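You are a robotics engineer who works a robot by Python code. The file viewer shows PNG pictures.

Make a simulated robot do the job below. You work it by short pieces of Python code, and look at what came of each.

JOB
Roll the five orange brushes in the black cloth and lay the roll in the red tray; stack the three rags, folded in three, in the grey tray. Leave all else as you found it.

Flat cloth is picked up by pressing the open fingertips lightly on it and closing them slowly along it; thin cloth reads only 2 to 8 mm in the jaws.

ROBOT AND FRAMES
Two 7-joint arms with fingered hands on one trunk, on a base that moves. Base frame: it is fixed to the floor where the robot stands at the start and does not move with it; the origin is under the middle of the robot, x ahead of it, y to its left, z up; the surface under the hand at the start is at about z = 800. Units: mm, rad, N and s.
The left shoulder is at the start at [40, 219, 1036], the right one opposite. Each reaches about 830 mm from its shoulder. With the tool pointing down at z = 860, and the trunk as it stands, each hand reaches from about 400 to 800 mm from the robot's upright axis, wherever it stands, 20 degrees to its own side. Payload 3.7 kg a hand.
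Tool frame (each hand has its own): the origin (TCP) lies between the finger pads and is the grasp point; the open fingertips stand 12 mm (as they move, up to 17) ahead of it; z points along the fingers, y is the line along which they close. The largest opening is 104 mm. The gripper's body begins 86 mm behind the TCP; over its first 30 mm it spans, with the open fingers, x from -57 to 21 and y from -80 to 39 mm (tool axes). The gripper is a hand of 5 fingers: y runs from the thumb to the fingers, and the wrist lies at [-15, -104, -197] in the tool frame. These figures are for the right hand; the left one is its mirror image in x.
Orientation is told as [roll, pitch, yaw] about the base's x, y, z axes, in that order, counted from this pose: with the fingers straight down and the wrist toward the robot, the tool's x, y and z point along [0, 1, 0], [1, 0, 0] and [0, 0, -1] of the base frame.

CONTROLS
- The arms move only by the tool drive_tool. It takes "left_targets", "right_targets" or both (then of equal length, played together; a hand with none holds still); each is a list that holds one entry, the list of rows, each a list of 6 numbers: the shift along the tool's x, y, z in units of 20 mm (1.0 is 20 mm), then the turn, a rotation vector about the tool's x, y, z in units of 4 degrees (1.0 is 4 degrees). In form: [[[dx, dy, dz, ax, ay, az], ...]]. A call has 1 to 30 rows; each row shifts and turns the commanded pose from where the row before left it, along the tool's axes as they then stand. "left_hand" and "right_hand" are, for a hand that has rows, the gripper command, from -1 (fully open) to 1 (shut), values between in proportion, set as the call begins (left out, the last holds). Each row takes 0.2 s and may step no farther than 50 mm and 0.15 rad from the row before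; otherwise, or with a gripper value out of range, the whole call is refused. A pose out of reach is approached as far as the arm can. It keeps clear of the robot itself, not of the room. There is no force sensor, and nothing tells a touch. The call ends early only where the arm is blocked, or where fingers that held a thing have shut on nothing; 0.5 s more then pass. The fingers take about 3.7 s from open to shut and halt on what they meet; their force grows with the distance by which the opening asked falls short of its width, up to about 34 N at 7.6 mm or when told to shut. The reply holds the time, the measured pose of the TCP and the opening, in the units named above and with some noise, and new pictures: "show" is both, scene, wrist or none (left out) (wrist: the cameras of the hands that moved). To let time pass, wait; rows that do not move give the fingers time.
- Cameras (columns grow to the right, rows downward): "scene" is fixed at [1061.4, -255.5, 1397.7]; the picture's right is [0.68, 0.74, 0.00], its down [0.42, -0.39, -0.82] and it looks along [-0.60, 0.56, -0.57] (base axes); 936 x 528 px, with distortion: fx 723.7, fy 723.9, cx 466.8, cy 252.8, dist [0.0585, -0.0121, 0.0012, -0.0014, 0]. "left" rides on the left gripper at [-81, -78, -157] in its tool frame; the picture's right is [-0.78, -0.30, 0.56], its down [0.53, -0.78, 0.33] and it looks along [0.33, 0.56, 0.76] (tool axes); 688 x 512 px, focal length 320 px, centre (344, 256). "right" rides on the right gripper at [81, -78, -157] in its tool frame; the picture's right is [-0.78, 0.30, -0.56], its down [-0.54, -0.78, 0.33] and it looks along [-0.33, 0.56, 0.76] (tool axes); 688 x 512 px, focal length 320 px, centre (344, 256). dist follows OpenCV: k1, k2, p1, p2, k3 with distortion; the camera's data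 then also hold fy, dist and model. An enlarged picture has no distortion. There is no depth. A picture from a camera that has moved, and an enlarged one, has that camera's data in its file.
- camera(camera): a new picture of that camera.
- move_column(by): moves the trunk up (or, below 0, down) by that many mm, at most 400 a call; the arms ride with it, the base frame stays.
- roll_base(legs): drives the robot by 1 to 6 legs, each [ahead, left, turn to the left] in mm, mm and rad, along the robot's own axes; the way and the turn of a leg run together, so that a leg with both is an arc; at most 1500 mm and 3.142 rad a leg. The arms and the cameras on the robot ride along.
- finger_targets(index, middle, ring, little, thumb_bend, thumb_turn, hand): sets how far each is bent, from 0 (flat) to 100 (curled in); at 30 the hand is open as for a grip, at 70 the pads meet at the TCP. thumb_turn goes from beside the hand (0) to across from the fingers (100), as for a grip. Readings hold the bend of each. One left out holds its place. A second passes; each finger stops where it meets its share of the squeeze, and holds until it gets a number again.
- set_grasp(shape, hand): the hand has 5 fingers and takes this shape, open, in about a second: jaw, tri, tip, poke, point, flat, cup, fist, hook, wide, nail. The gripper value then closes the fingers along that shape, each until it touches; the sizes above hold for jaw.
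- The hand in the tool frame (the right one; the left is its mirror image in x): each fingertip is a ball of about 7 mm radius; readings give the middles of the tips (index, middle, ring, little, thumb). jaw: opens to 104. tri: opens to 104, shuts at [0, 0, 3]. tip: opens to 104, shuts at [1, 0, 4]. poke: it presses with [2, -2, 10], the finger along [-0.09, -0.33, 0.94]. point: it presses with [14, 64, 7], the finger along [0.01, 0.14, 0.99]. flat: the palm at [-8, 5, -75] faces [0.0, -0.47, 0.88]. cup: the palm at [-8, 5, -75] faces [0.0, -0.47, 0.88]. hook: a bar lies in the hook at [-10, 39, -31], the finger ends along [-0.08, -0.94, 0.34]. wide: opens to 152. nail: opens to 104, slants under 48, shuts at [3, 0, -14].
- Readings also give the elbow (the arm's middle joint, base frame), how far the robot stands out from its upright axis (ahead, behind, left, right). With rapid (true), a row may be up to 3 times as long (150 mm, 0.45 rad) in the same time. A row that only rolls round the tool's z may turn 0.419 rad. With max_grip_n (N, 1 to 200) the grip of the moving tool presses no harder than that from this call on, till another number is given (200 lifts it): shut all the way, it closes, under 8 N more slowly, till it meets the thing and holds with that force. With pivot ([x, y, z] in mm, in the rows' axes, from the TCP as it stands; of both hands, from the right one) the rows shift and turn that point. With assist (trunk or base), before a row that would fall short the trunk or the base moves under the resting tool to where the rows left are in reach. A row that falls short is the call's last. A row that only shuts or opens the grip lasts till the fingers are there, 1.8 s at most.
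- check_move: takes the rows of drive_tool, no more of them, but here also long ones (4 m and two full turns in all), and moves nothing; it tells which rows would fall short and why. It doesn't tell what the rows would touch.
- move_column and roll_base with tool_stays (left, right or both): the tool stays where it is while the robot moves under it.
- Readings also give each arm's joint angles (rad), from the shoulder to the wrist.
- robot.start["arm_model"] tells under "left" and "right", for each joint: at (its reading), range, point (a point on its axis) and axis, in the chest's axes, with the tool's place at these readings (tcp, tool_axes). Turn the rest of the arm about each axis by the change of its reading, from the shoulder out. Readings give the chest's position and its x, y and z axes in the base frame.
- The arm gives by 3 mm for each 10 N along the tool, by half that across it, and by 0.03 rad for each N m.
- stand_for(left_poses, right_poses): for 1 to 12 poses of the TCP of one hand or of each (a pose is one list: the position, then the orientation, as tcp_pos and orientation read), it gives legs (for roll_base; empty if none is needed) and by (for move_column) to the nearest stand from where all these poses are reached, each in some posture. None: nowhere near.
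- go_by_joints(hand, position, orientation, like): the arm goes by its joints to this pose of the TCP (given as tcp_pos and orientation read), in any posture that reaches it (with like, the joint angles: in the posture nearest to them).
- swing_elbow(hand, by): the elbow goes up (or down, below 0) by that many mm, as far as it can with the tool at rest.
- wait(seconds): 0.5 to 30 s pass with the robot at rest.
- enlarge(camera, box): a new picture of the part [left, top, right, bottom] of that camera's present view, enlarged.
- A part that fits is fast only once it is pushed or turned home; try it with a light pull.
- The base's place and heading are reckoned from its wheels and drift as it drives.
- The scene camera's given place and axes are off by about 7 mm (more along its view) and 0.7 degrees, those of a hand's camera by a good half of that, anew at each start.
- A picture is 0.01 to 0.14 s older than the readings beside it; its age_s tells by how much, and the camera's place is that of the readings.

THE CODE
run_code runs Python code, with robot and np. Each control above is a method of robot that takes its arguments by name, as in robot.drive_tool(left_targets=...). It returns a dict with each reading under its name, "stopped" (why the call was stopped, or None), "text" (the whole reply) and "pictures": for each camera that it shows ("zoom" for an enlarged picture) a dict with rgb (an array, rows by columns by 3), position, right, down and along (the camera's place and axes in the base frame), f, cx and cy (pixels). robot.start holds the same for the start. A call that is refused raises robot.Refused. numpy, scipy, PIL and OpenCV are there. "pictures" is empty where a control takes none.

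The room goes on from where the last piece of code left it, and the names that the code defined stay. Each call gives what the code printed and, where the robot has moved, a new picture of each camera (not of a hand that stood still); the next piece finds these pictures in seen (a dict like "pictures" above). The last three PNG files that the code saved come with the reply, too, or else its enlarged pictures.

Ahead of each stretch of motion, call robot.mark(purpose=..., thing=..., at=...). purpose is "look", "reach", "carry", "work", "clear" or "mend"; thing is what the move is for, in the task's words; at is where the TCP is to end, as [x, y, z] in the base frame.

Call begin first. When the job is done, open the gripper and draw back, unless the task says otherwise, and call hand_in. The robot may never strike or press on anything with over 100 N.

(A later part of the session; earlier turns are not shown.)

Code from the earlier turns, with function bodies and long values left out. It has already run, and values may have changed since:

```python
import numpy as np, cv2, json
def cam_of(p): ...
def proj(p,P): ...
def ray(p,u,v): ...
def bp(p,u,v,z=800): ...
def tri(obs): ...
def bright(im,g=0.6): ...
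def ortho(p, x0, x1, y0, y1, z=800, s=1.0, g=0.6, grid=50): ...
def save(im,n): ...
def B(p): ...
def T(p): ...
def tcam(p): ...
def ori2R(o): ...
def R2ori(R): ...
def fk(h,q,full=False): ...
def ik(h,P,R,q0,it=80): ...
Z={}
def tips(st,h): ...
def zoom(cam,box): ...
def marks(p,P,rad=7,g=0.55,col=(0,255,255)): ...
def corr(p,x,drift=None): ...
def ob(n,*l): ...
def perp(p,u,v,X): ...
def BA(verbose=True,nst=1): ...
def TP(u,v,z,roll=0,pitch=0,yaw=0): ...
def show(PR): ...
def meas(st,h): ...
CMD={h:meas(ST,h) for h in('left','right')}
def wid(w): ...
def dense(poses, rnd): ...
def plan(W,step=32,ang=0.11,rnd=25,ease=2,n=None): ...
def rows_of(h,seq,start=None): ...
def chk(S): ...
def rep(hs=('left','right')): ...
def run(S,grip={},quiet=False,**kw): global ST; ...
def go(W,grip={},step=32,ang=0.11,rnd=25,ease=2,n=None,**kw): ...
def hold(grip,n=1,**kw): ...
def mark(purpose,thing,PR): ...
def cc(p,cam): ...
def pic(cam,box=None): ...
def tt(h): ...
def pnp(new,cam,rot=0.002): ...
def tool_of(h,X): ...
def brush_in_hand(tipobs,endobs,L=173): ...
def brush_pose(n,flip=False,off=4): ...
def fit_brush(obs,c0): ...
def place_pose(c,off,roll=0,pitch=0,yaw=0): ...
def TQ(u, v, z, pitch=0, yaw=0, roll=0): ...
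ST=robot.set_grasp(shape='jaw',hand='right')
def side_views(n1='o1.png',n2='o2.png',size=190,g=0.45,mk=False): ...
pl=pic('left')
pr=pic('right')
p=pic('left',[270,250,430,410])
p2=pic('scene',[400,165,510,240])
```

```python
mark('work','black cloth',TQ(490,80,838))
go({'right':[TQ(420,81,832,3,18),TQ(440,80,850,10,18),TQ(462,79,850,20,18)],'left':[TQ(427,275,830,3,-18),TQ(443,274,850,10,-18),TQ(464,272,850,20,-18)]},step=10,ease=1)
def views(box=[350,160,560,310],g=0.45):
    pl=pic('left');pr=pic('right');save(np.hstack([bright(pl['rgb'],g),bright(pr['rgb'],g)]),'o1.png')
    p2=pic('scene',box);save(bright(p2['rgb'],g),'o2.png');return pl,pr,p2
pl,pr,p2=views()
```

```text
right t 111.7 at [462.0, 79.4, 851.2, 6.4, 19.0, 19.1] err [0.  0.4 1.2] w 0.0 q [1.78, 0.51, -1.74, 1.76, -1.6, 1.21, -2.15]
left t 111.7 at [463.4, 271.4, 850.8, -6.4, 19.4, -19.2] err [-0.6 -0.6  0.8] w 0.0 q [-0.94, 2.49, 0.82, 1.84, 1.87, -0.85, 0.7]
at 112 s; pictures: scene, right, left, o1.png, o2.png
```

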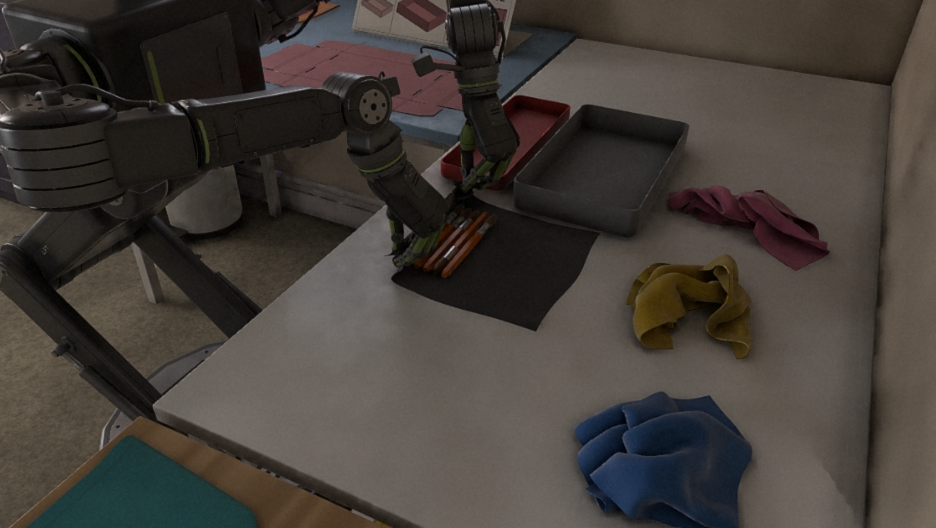

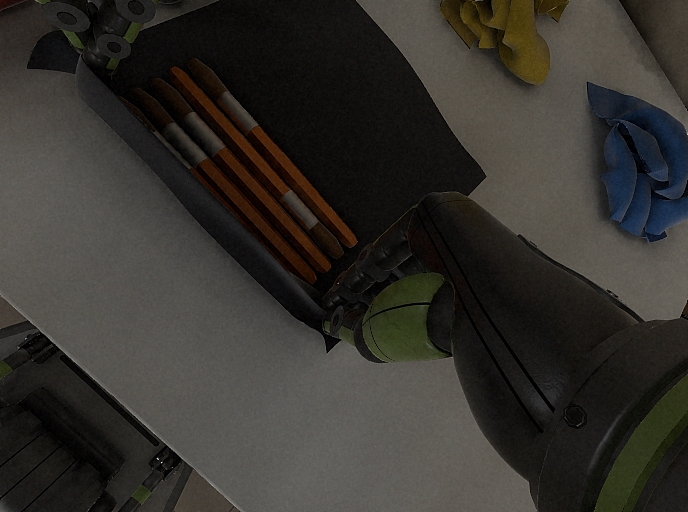

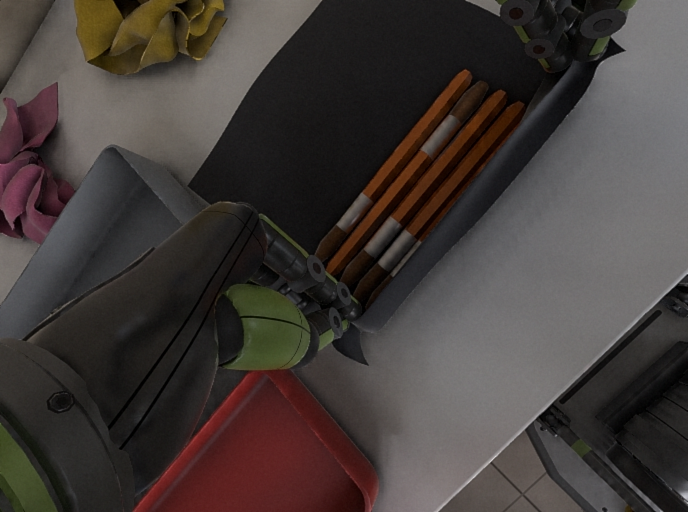

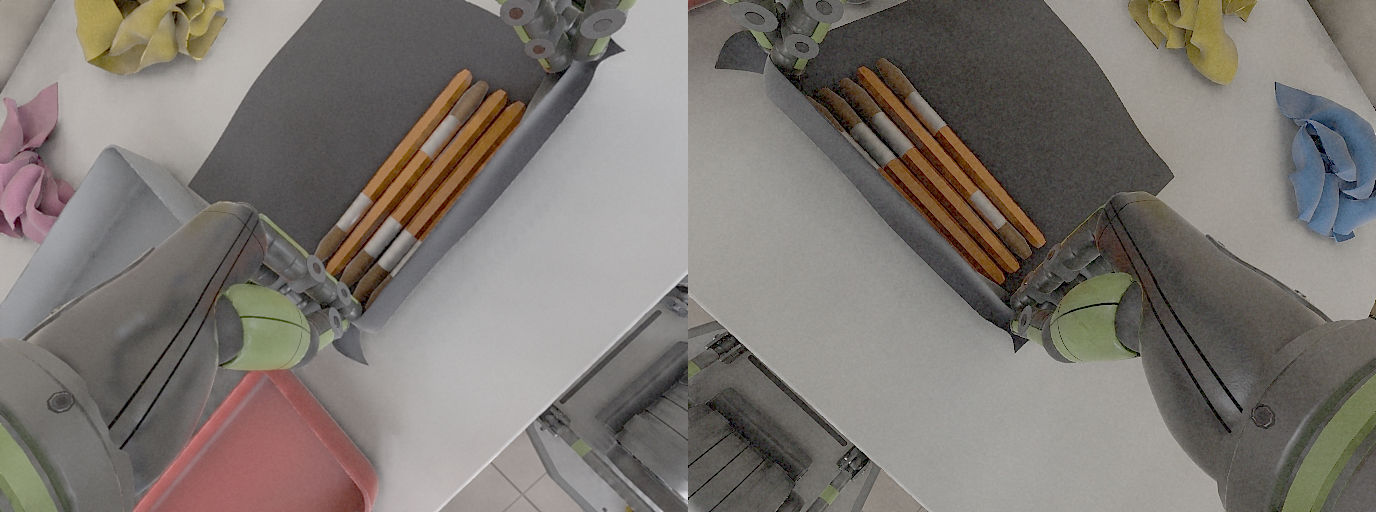

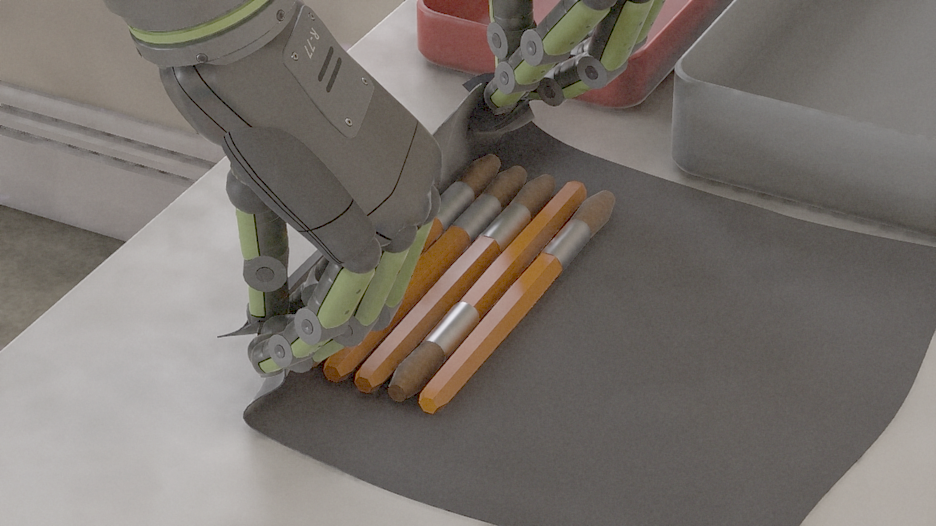

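```python
S=plan({'right':[TQ(485,76,848,30,18),TQ(503,73,840,40,18)],'left':[TQ(486,268,848,30,-18),TQ(503,264,840,40,-18)]},step=10,ang=0.08,ease=1)
print(chk(S)['text'][:200]);run(S)
pl,pr,p2=views()
```

```text
left hand would fall short: row 4, 5, 6 (row 4: joint 1, 2 at its end (1 is at the shoulder); short by 4.0 mm and 0.035 rad; another posture of the arm reaches the last pose; with assist the robot loo
right t 113.2 at [492.1, 75.5, 845.8, 11.7, 32.0, 21.4] err [-10.9   2.5   5.8] w 0.0 q [1.71, 0.39, -1.7, 1.37, -1.35, 1.35, -2.44]
left t 113.2 at [488.3, 267.4, 847.6, -11.0, 30.4, -21.0] err [-14.7   3.4   7.6] w 0.0 q [-1.15, 2.56, 1.02, 1.52, 2.05, -1.13, 0.49]
at 113 s; pictures: scene, right, left, o1.png, o2.png
```

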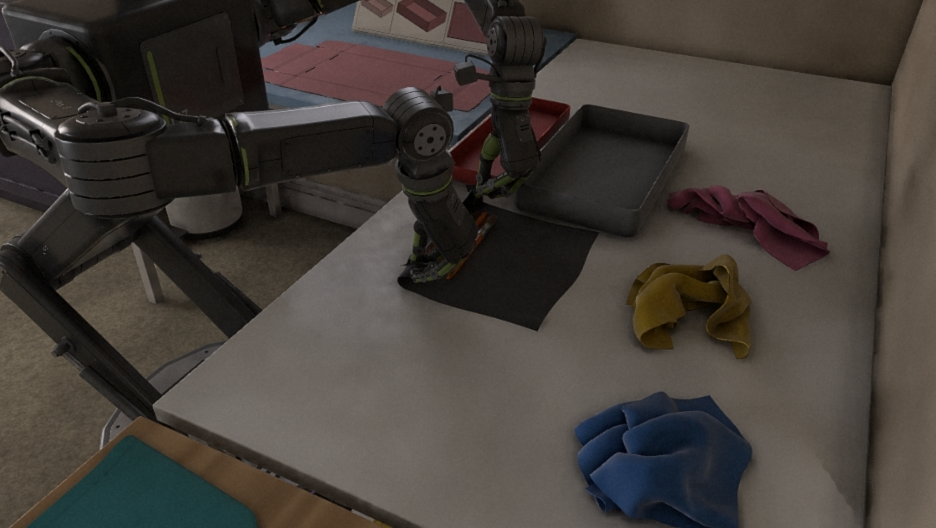

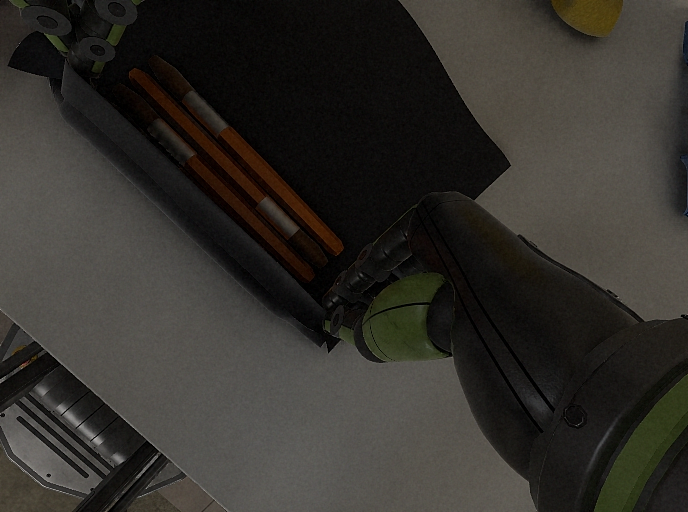

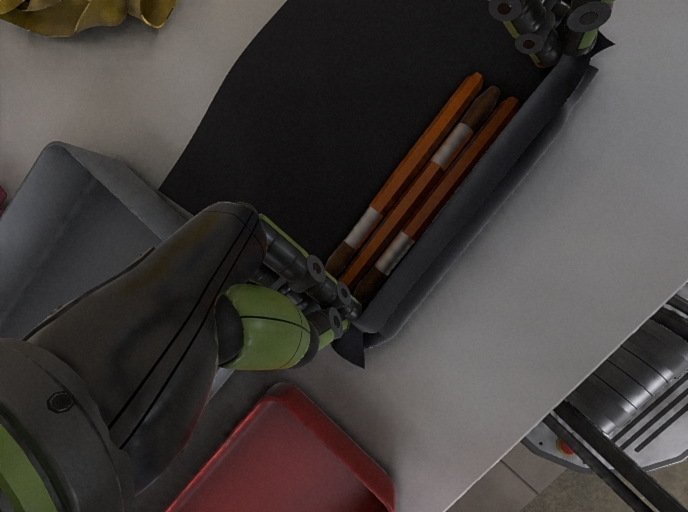

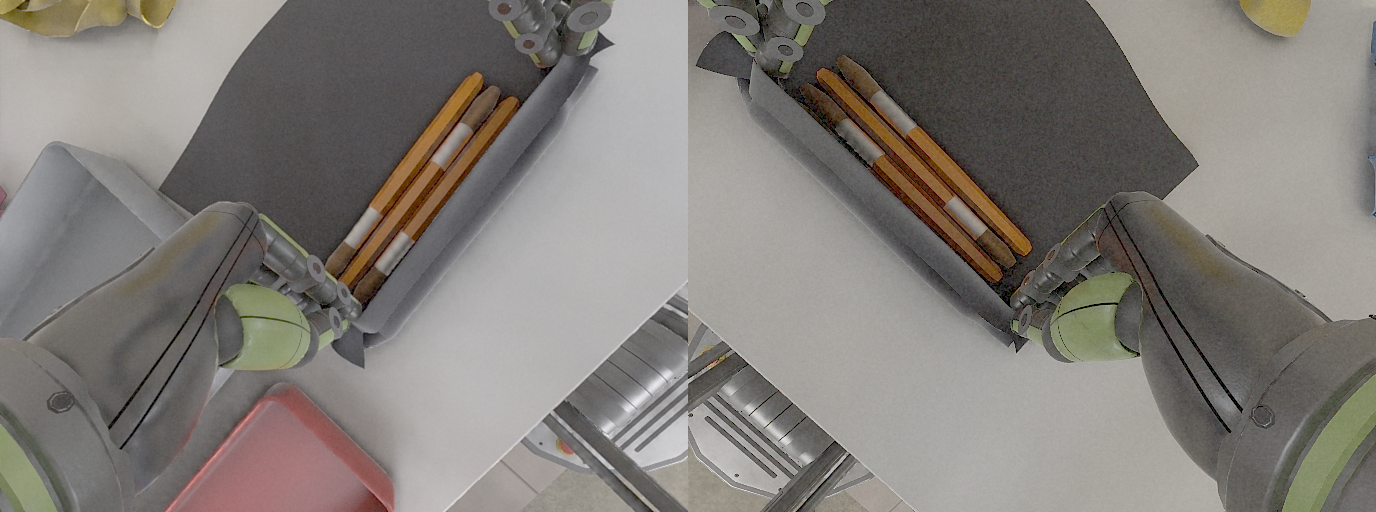

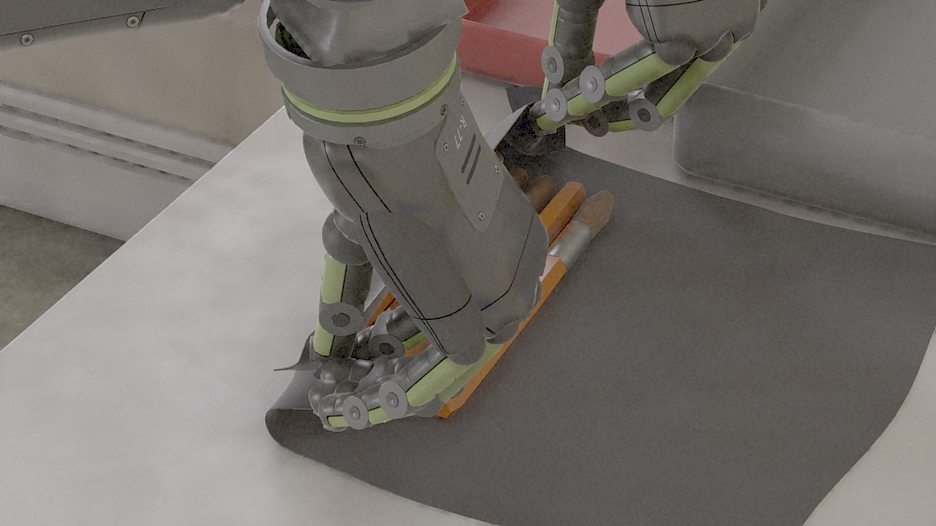

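```python
print(ST['text'])
for i,P_ in enumerate(S['right']): print(i+1,show(P_),show(S['left'][i]))
save(np.hstack([ortho(q,400,600,30,320,z=815,s=2.3,g=0.45,grid=20) for q in(pl,pr)]),'o1.png')
```

```text
t: 113.2
left_tcp_pos: [367.4, 418.3, 847.6]
left_orientation: [-0.192, 0.531, -0.017]
left_width: 0.0
left_shape: jaw
left_bend: [70.0, 71.0, 72.0, 72.0, 70.0, 100.0]
left_fingertips: [[-6.9, 2.6, 4.0], [13.2, 1.3, 5.5], [28.3, -0.7, 2.4], [41.5, 0.5, -12.1], [3.2, 1.6, 0.4]]
left_joint angles: [-1.152, 2.557, 1.019, 1.515, 2.046, -1.126, 0.49]
left_elbow: [107.1, 572.1, 1138.1]
left hand out of reach, approached as far as the arm can: row 4 (row 4: joint 1, 2 at its end (1 is at the shoulder); short by 4.0 mm and 0.035 rad)
right_tcp_pos: [436.6, 239.3, 845.8]
right_orientation: [0.204, 0.559, 0.722]
right_width: 0.0
right_shape: jaw
right_bend: [67.0, 71.0, 72.0, 72.0, 70.0, 100.0]
right_fingertips: [[4.3, 7.2, 5.3], [-12.0, 3.0, 3.8], [-26.9, 0.3, 1.3], [-43.5, 1.0, -12.4], [-2.5, -3.5, 2.4]]
right_joint angles: [1.709, 0.391, -1.696, 1.37, -1.351, 1.354, -2.445]
right_elbow: [387.0, -72.9, 1074.9]
left joints allow a turn about the tool's z of: [0.349, 0.0]
right joints allow a turn about the tool's z of: [1.571, -0.349]
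trunk travel left (down, up): [-273.0, 198.0]
robot x, y, heading: [-44.3, 117.9, 0.347]
stands out: [580.0, 410.0, 460.0, 400.0]
chest position: [-38.8, 116.0, 1035.4]
chest axes: [[0.9407, 0.3394, -0.002], [-0.3394, 0.9407, -0.0003], [0.0018, 0.001, 1.0]]
1 [466.4, 78.4, 849.6, 7.1, 20.8, 19.3] [468.2, 271.2, 849.6, -7.1, 20.8, -19.3]
2 [475.2, 77.3, 848.8, 8.5, 24.4, 19.8] [476.6, 269.7, 848.8, -8.5, 24.4, -19.8]
3 [483.9, 76.1, 847.4, 10.0, 28.2, 20.5] [484.9, 268.1, 847.4, -10.0, 28.2, -20.5]
4 [491.9, 74.8, 844.9, 11.7, 32.0, 21.4] [492.5, 266.5, 844.9, -11.7, 32.0, -21.4]
5 [499.3, 73.6, 841.6, 13.6, 35.8, 22.4] [499.5, 264.8, 841.6, -13.6, 35.8, -22.4]
6 [503.0, 73.0, 840.0, 14.5, 37.7, 23.0] [503.0, 264.0, 840.0, -14.5, 37.7, -23.0]
at 113 s; pictures: o1.png
```

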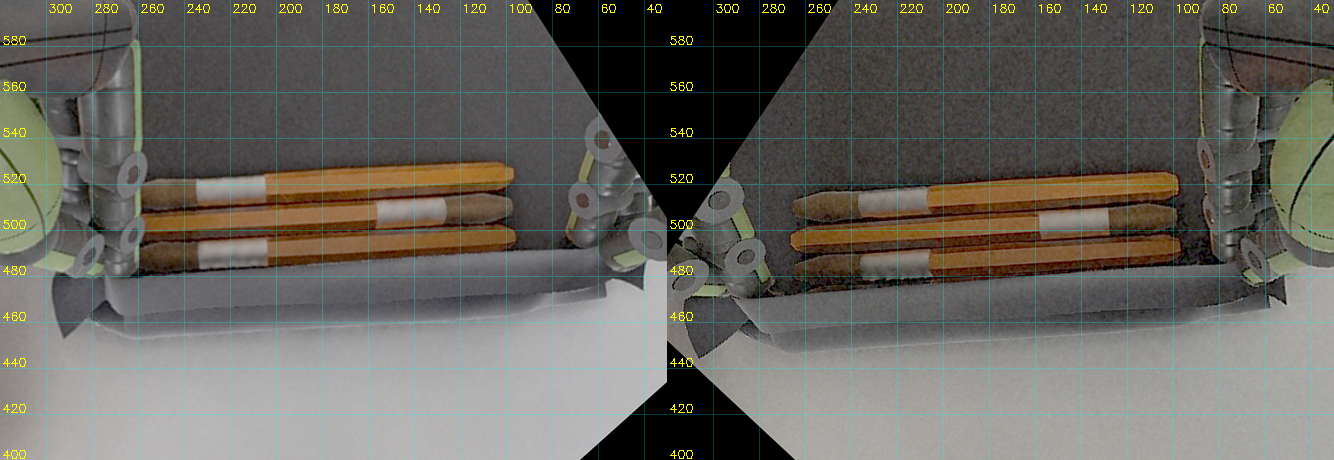

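```python
def run(S,grip={},quiet=False,**kw):
    global ST
    n=len(next(iter(S.values())))
    for i in range(0,n,30):
        a={h+'_targets':[rows_of(h,S[h][i:i+30])] for h in S}
        for h,w in grip.items(): a[h+'_hand']=wid(w)
        ST=robot.drive_tool(**a,**kw)
        for h in S: CMD[h]=S[h][i:i+30][-1]
        if ST['stopped'] or 'out of reach' in ST['text']:
            print('STOPPED',ST['stopped'],[l for l in ST['text'].split('\n') if 'reach' in l]);rep(S)
            for h in S: CMD[h]=meas(ST,h)
            raise RuntimeError('stopped')
    if not quiet: rep(S)
    return ST
def go(W,grip={},step=32,ang=0.11,rnd=25,ease=2,n=None,check=True,**kw):
    S=plan(W,step,ang,rnd,ease,n)
    if check:
        t=chk(S)['text']
        if not t.startswith('every row'): print(t[:600]);raise RuntimeError('not in reach')
    return run(S,grip,**kw)
# find out which pose the next rows start from
c=robot.check_move(left_targets=[[[0,0,0,0,0,0]]],right_targets=[[[0,0,0,0,0,0]]]);print(c['text'])
print(tips(ST,'left').round(),tips(ST,'right').round())
CMD['right']=S['right'][3];CMD['left']=S['left'][3]
for h in CMD: print(h,(CMD[h][0]+np.array(ST[h+'_fingertips'])@CMD[h][1].T).round())
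for pt in (15,20,25):
    S2=plan({'right':[TQ(505,73,840,pt+4,18),TQ(520,71,830,pt,18)],'left':[TQ(503,263,840,pt+4,-18),TQ(517,260,830,pt,-18)]},step=10,ang=0.08,ease=1)
    print(pt,chk(S2)['text'][:250])
```

```text
every row is in reach
left fingertips at the last pose, as now bent (base frame): [[369.0, 411.0, 843.0], [365.0, 430.0, 840.0], [364.0, 446.0, 842.0], [370.0, 462.0, 850.0], [368.0, 421.0, 845.0]]
right fingertips at the last pose, as now bent (base frame): [[436.0, 245.0, 838.0], [443.0, 230.0, 839.0], [451.0, 217.0, 840.0], [468.0, 207.0, 848.0], [433.0, 235.0, 845.0]]
[[368. 411. 844.]
 [365. 430. 840.]
 [363. 446. 841.]
 [371. 461. 851.]
 [368. 421. 846.]] [[436. 246. 838.]
 [443. 231. 839.]
 [451. 218. 840.]
 [468. 207. 848.]
 [435. 235. 845.]]
left [[372. 411. 841.]
 [369. 431. 837.]
 [367. 446. 838.]
 [375. 462. 848.]
 [373. 422. 843.]]
right [[436. 245. 837.]
 [443. 230. 838.]
 [451. 217. 839.]
 [468. 206. 847.]
 [435. 234. 844.]]
15 every row is in reach
left fingertips at the last pose, as now bent (base frame): [[396.0, 414.0, 829.0], [392.0, 433.0, 827.0], [391.0, 449.0, 830.0], [394.0, 464.0, 841.0], [394.0, 424.0, 831.0]]
right fingertips at the last pose, as now bent (base
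20 every row is in reach
left fingertips at the last pose, as now bent (base frame): [[395.0, 413.0, 829.0], [392.0, 433.0, 826.0], [391.0, 448.0, 829.0], [395.0, 464.0, 840.0], [394.0, 424.0, 831.0]]
right fingertips at the last pose, as now bent (base
25 every row is in reach
left fingertips at the last pose, as now bent (base frame): [[395.0, 413.0, 829.0], [391.0, 433.0, 826.0], [390.0, 448.0, 829.0], [395.0, 464.0, 838.0], [394.0, 423.0, 831.0]]
right fingertips at the last pose, as now bent (base
at 113 s; pictures: scene
```

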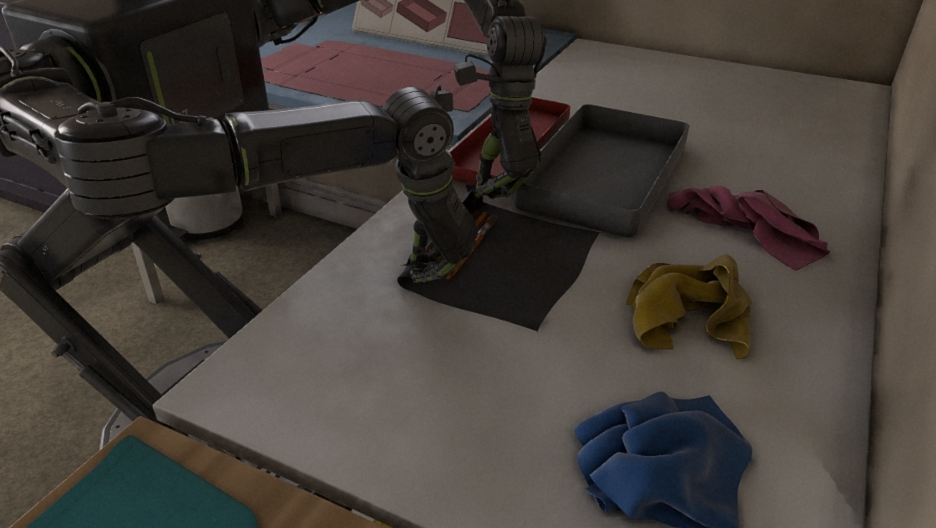

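```python
for h in CMD: CMD[h]=meas(ST,h)
go({'right':[TQ(505,73,841,27,18),TQ(520,72,831,22,18)],'left':[TQ(503,266,841,25,-26),TQ(520,265,832,20,-30)]},step=9,ang=0.08,ease=1)
pl,pr,p2=views([360,160,570,310])
save(np.hstack([ortho(q,400,600,30,320,z=815,s=2.3,g=0.45,grid=20) for q in(pl,pr)]),'o3.png')
```

```text
right t 114.9 at [519.9, 72.4, 831.0, 7.1, 20.8, 19.3] err [-0.1  0.4  0. ] w 0.0 q [1.71, 0.43, -1.74, 1.47, -1.54, 1.19, -2.37]
left t 114.9 at [520.8, 264.0, 832.3, -10.4, 17.3, -31.4] err [ 0.8 -1.   0.3] w 0.0 q [-1.16, 2.53, 0.96, 1.54, 2.02, -0.87, 0.26]
at 116 s; pictures: scene, right, left, o1.png, o2.png, o3.png
```

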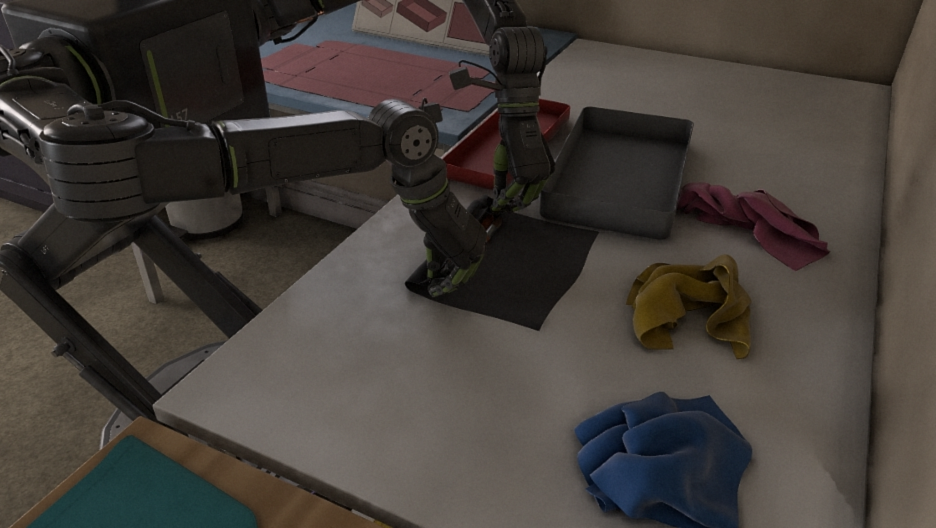

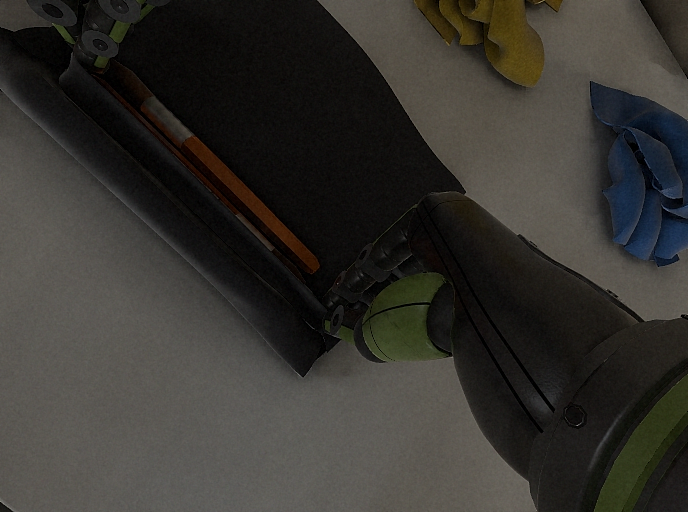

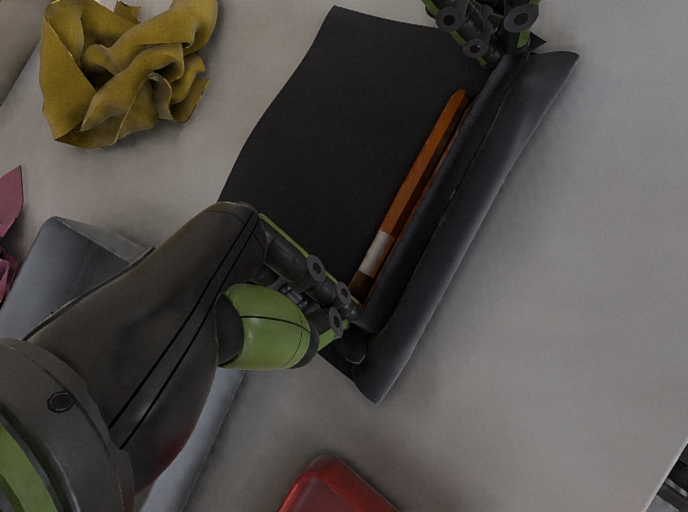

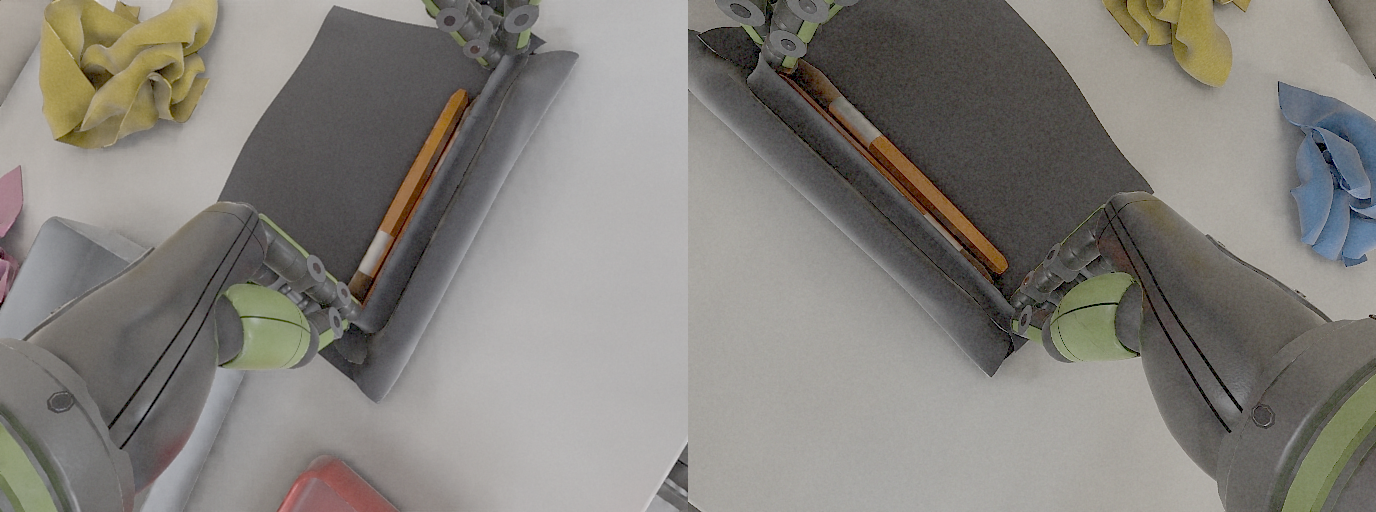

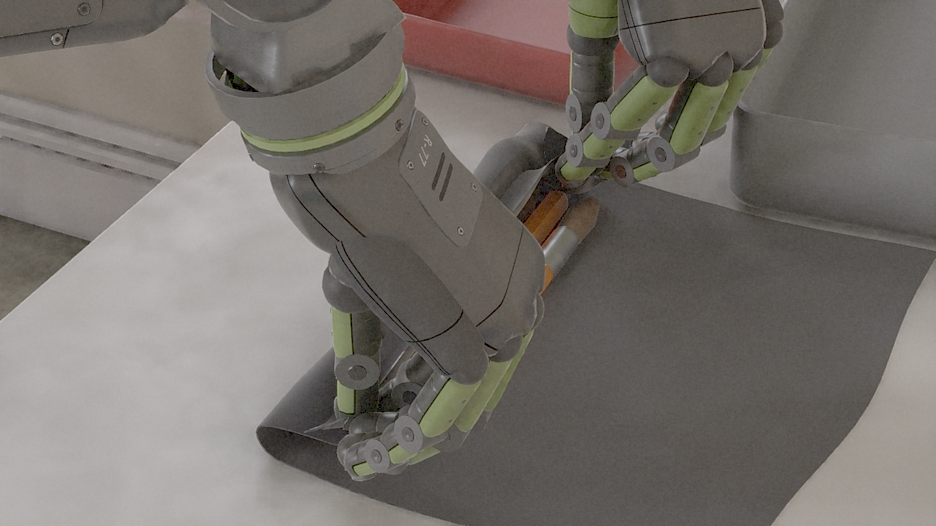

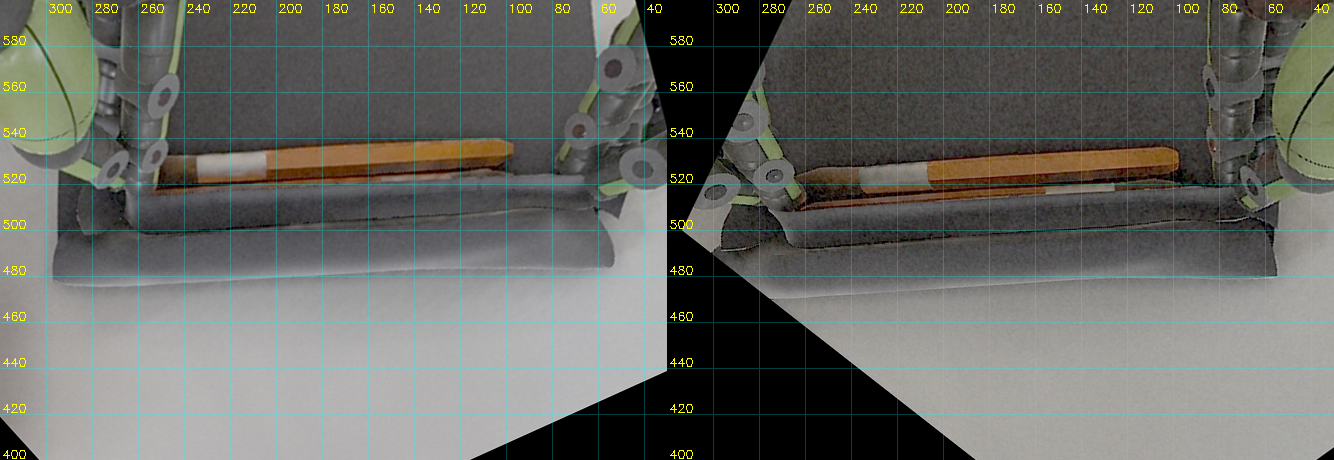

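```python
pt_=pic('scene',[420,80,730,255]);save(bright(pt_['rgb'],0.5),'o1.png')
old=cc(Z['tr'],'scene')
save(np.hstack([ortho(q,450,800,230,700,z=852,s=1.45,g=0.5) for q in(old,pt_)]),'o2.png')
p=pic('right',[0,0,330,245]);save(bright(p['rgb'],0.42),'o3.png')
print(tt('left').round())
```

```text
[[518. 257. 829.]
 [526. 275. 824.]
 [533. 289. 825.]
 [544. 300. 836.]
 [523. 266. 831.]]
at 122 s; pictures: o1.png, o2.png, o3.png
```

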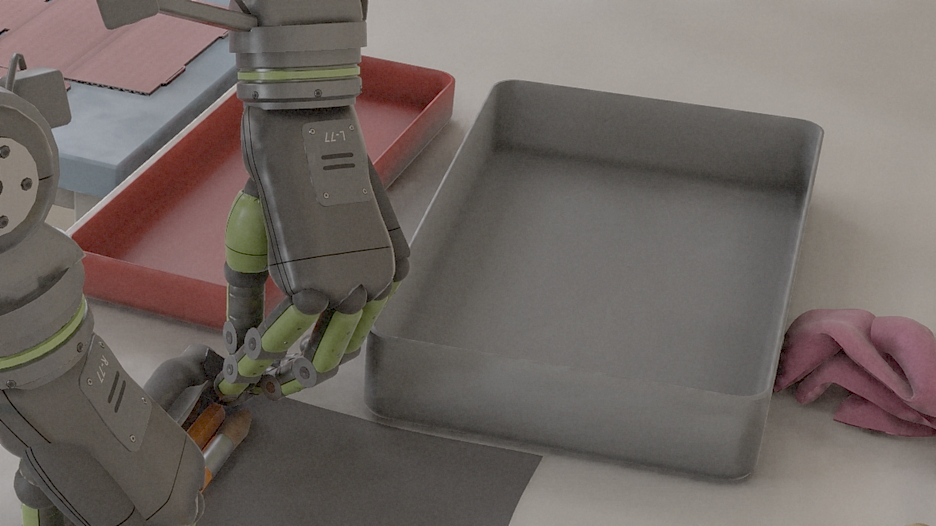

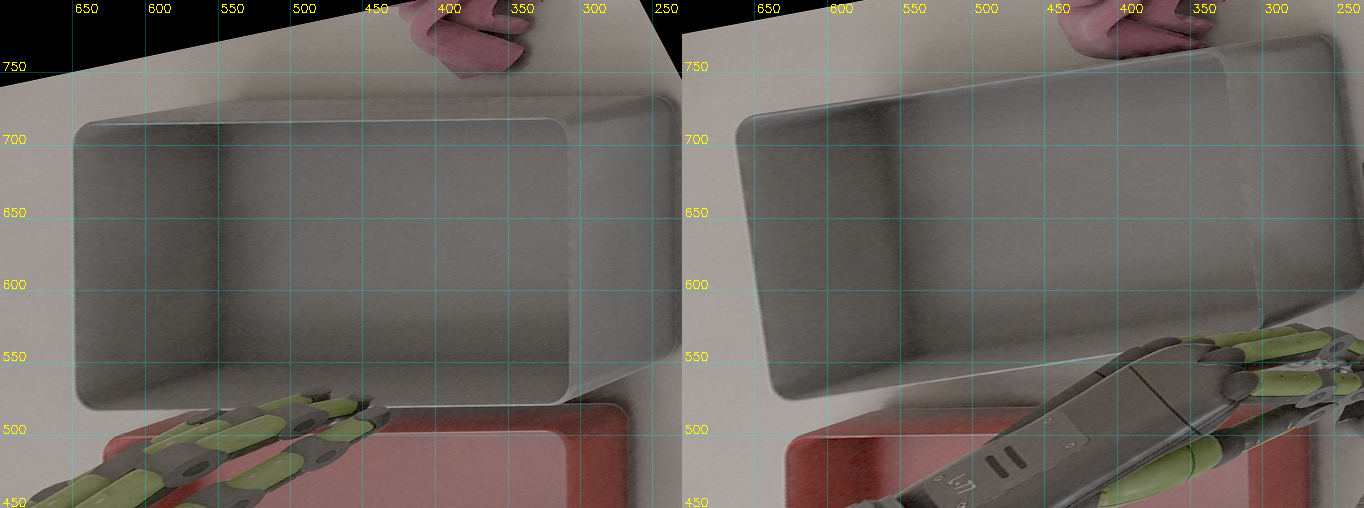

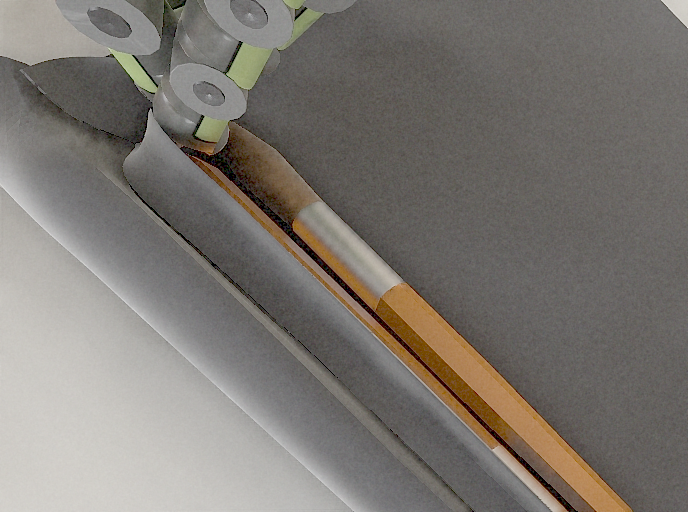

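```python
mark('work','black cloth',TQ(550,70,834))
go({'right':[TQ(523,71,836,15,18),TQ(552,70,835,10,18)],'left':[TQ(520,261,841,0,-42),TQ(553,259,840,0,-45)]},step=9,ang=0.09,ease=1,rnd=8)
pl,pr,p2=views([380,160,620,320])
save(np.hstack([ortho(q,420,620,30,320,z=815,s=2.3,g=0.45,grid=20) for q in(pl,pr)]),'o3.png')
```

```text
right t 124.8 at [552.2, 69.9, 834.6, 3.3, 9.7, 18.1] err [ 0.2 -0.1 -0.4] w 0.0 q [1.74, 0.46, -1.78, 1.54, -1.73, 1.06, -2.28]
left t 124.8 at [553.7, 259.1, 838.4, -0.2, 0.1, -45.1] err [ 0.7  0.1 -1.6] w 0.0 q [-1.17, 2.44, 0.99, 1.63, 1.86, -0.6, 0.02]
at 125 s; pictures: scene, right, left, o1.png, o2.png, o3.png
```

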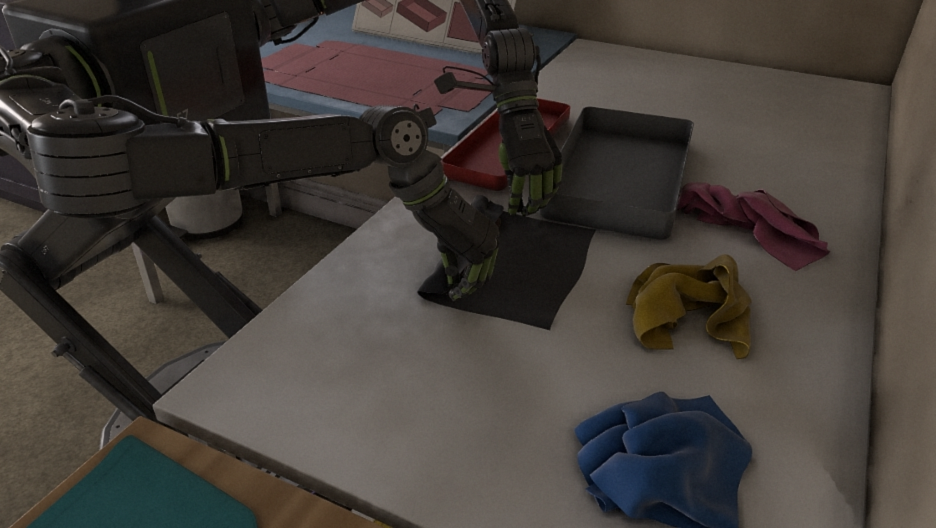

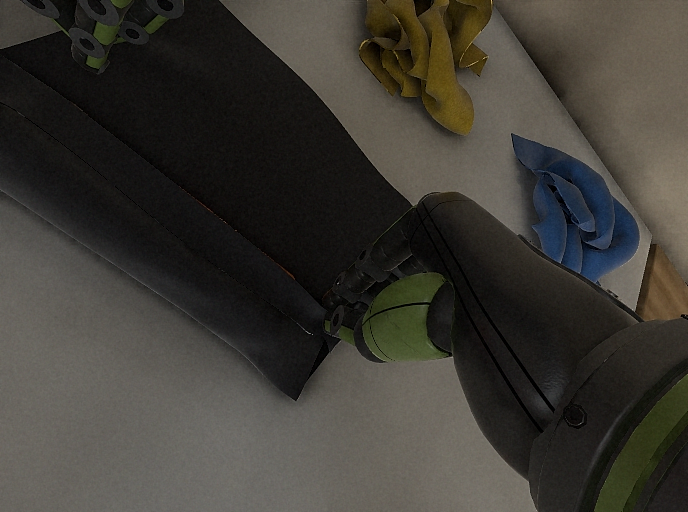

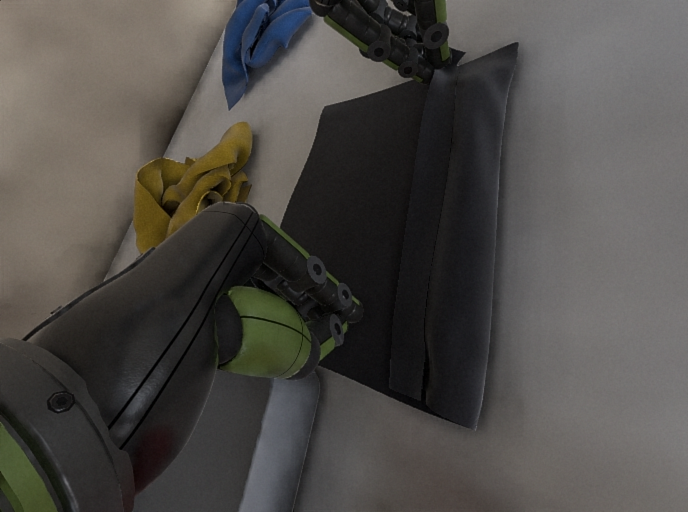

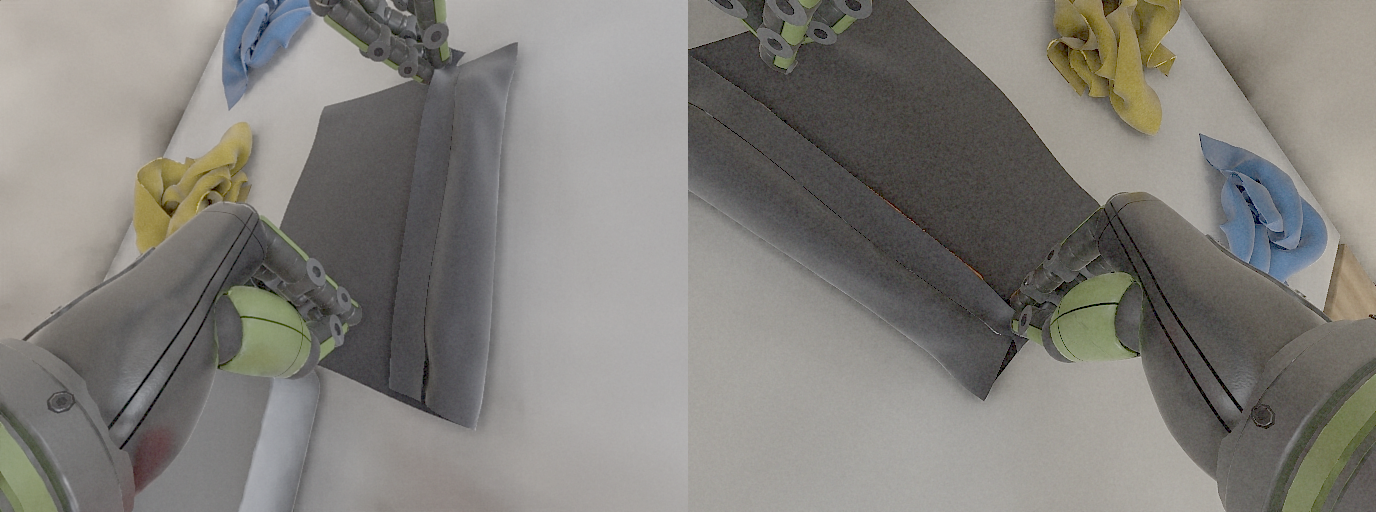

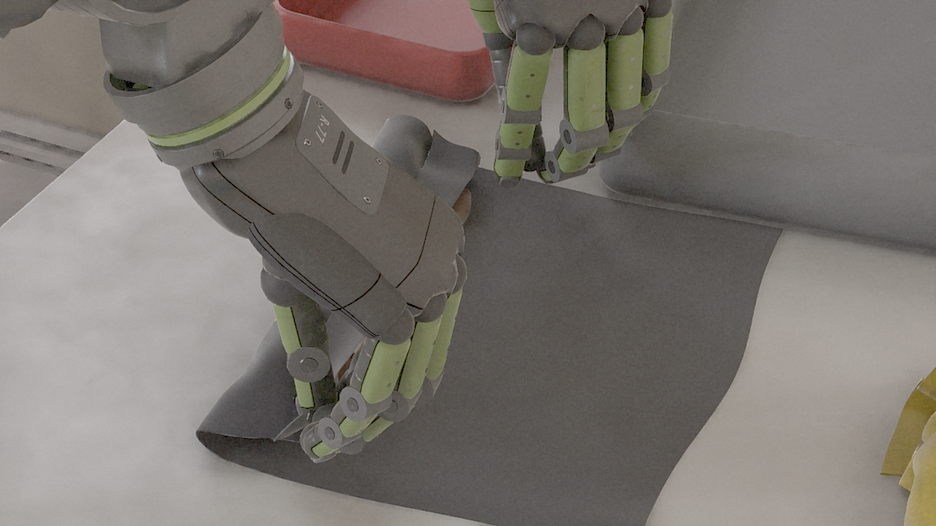

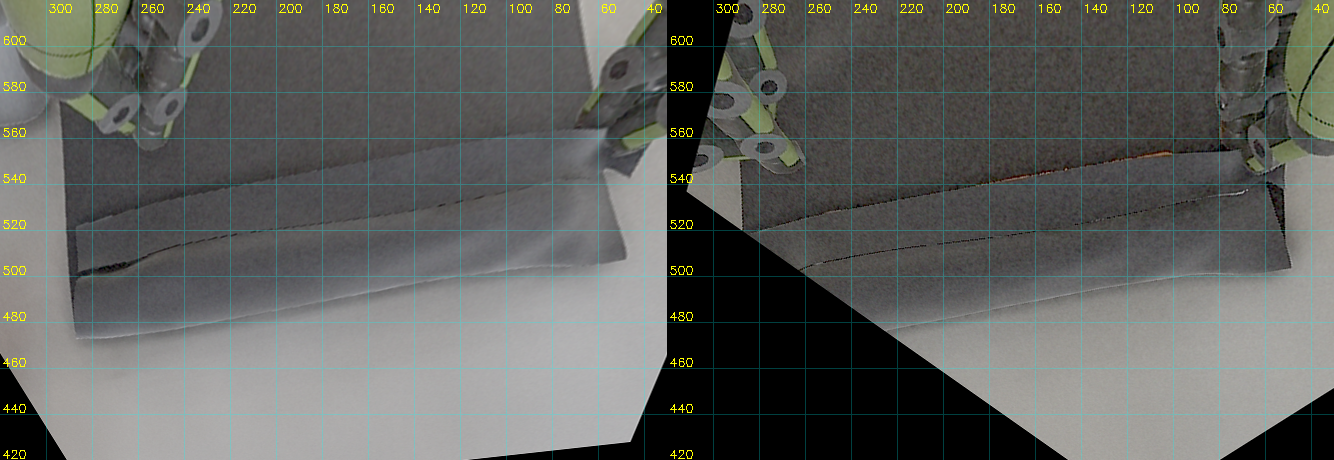

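```python
mark('clear','black cloth',TQ(540,90,890))
go({'right':[TQ(552,70,832,10,18)]},{'right':22},n=3,ease=0)
go({'right':[TQ(554,70,860,8,16),TQ(545,100,895,0,8)],'left':[TQ(550,262,875,0,-42),TQ(500,370,925,0,-25)]},{'right':70},step=28,rnd=20)
pl,pr,p2=views([380,170,640,345])
save(np.hstack([ortho(q,440,720,10,330,z=812,s=2.1,g=0.45,grid=20) for q in(pl,p2)]),'o3.png')
```

```text
right t 126.3 at [552.4, 69.8, 832.0, 3.3, 9.7, 18.1] err [ 0.4 -0.2  0. ] w 25.1 q [1.74, 0.46, -1.79, 1.54, -1.74, 1.06, -2.28]
right t 129.2 at [545.4, 100.4, 894.2, 0.0, 0.1, 8.2] err [ 0.4  0.4 -0.8] w 68.8 q [1.87, 0.39, -1.78, 1.67, -1.92, 1.2, -1.89]
left t 129.2 at [500.5, 370.1, 924.2, -0.1, 0.0, -25.0] err [ 0.5  0.1 -0.8] w 0.0 q [-0.76, 2.13, 0.82, 1.9, 1.72, -0.81, 0.37]
at 129 s; pictures: scene, right, left, o1.png, o2.png, o3.png
```

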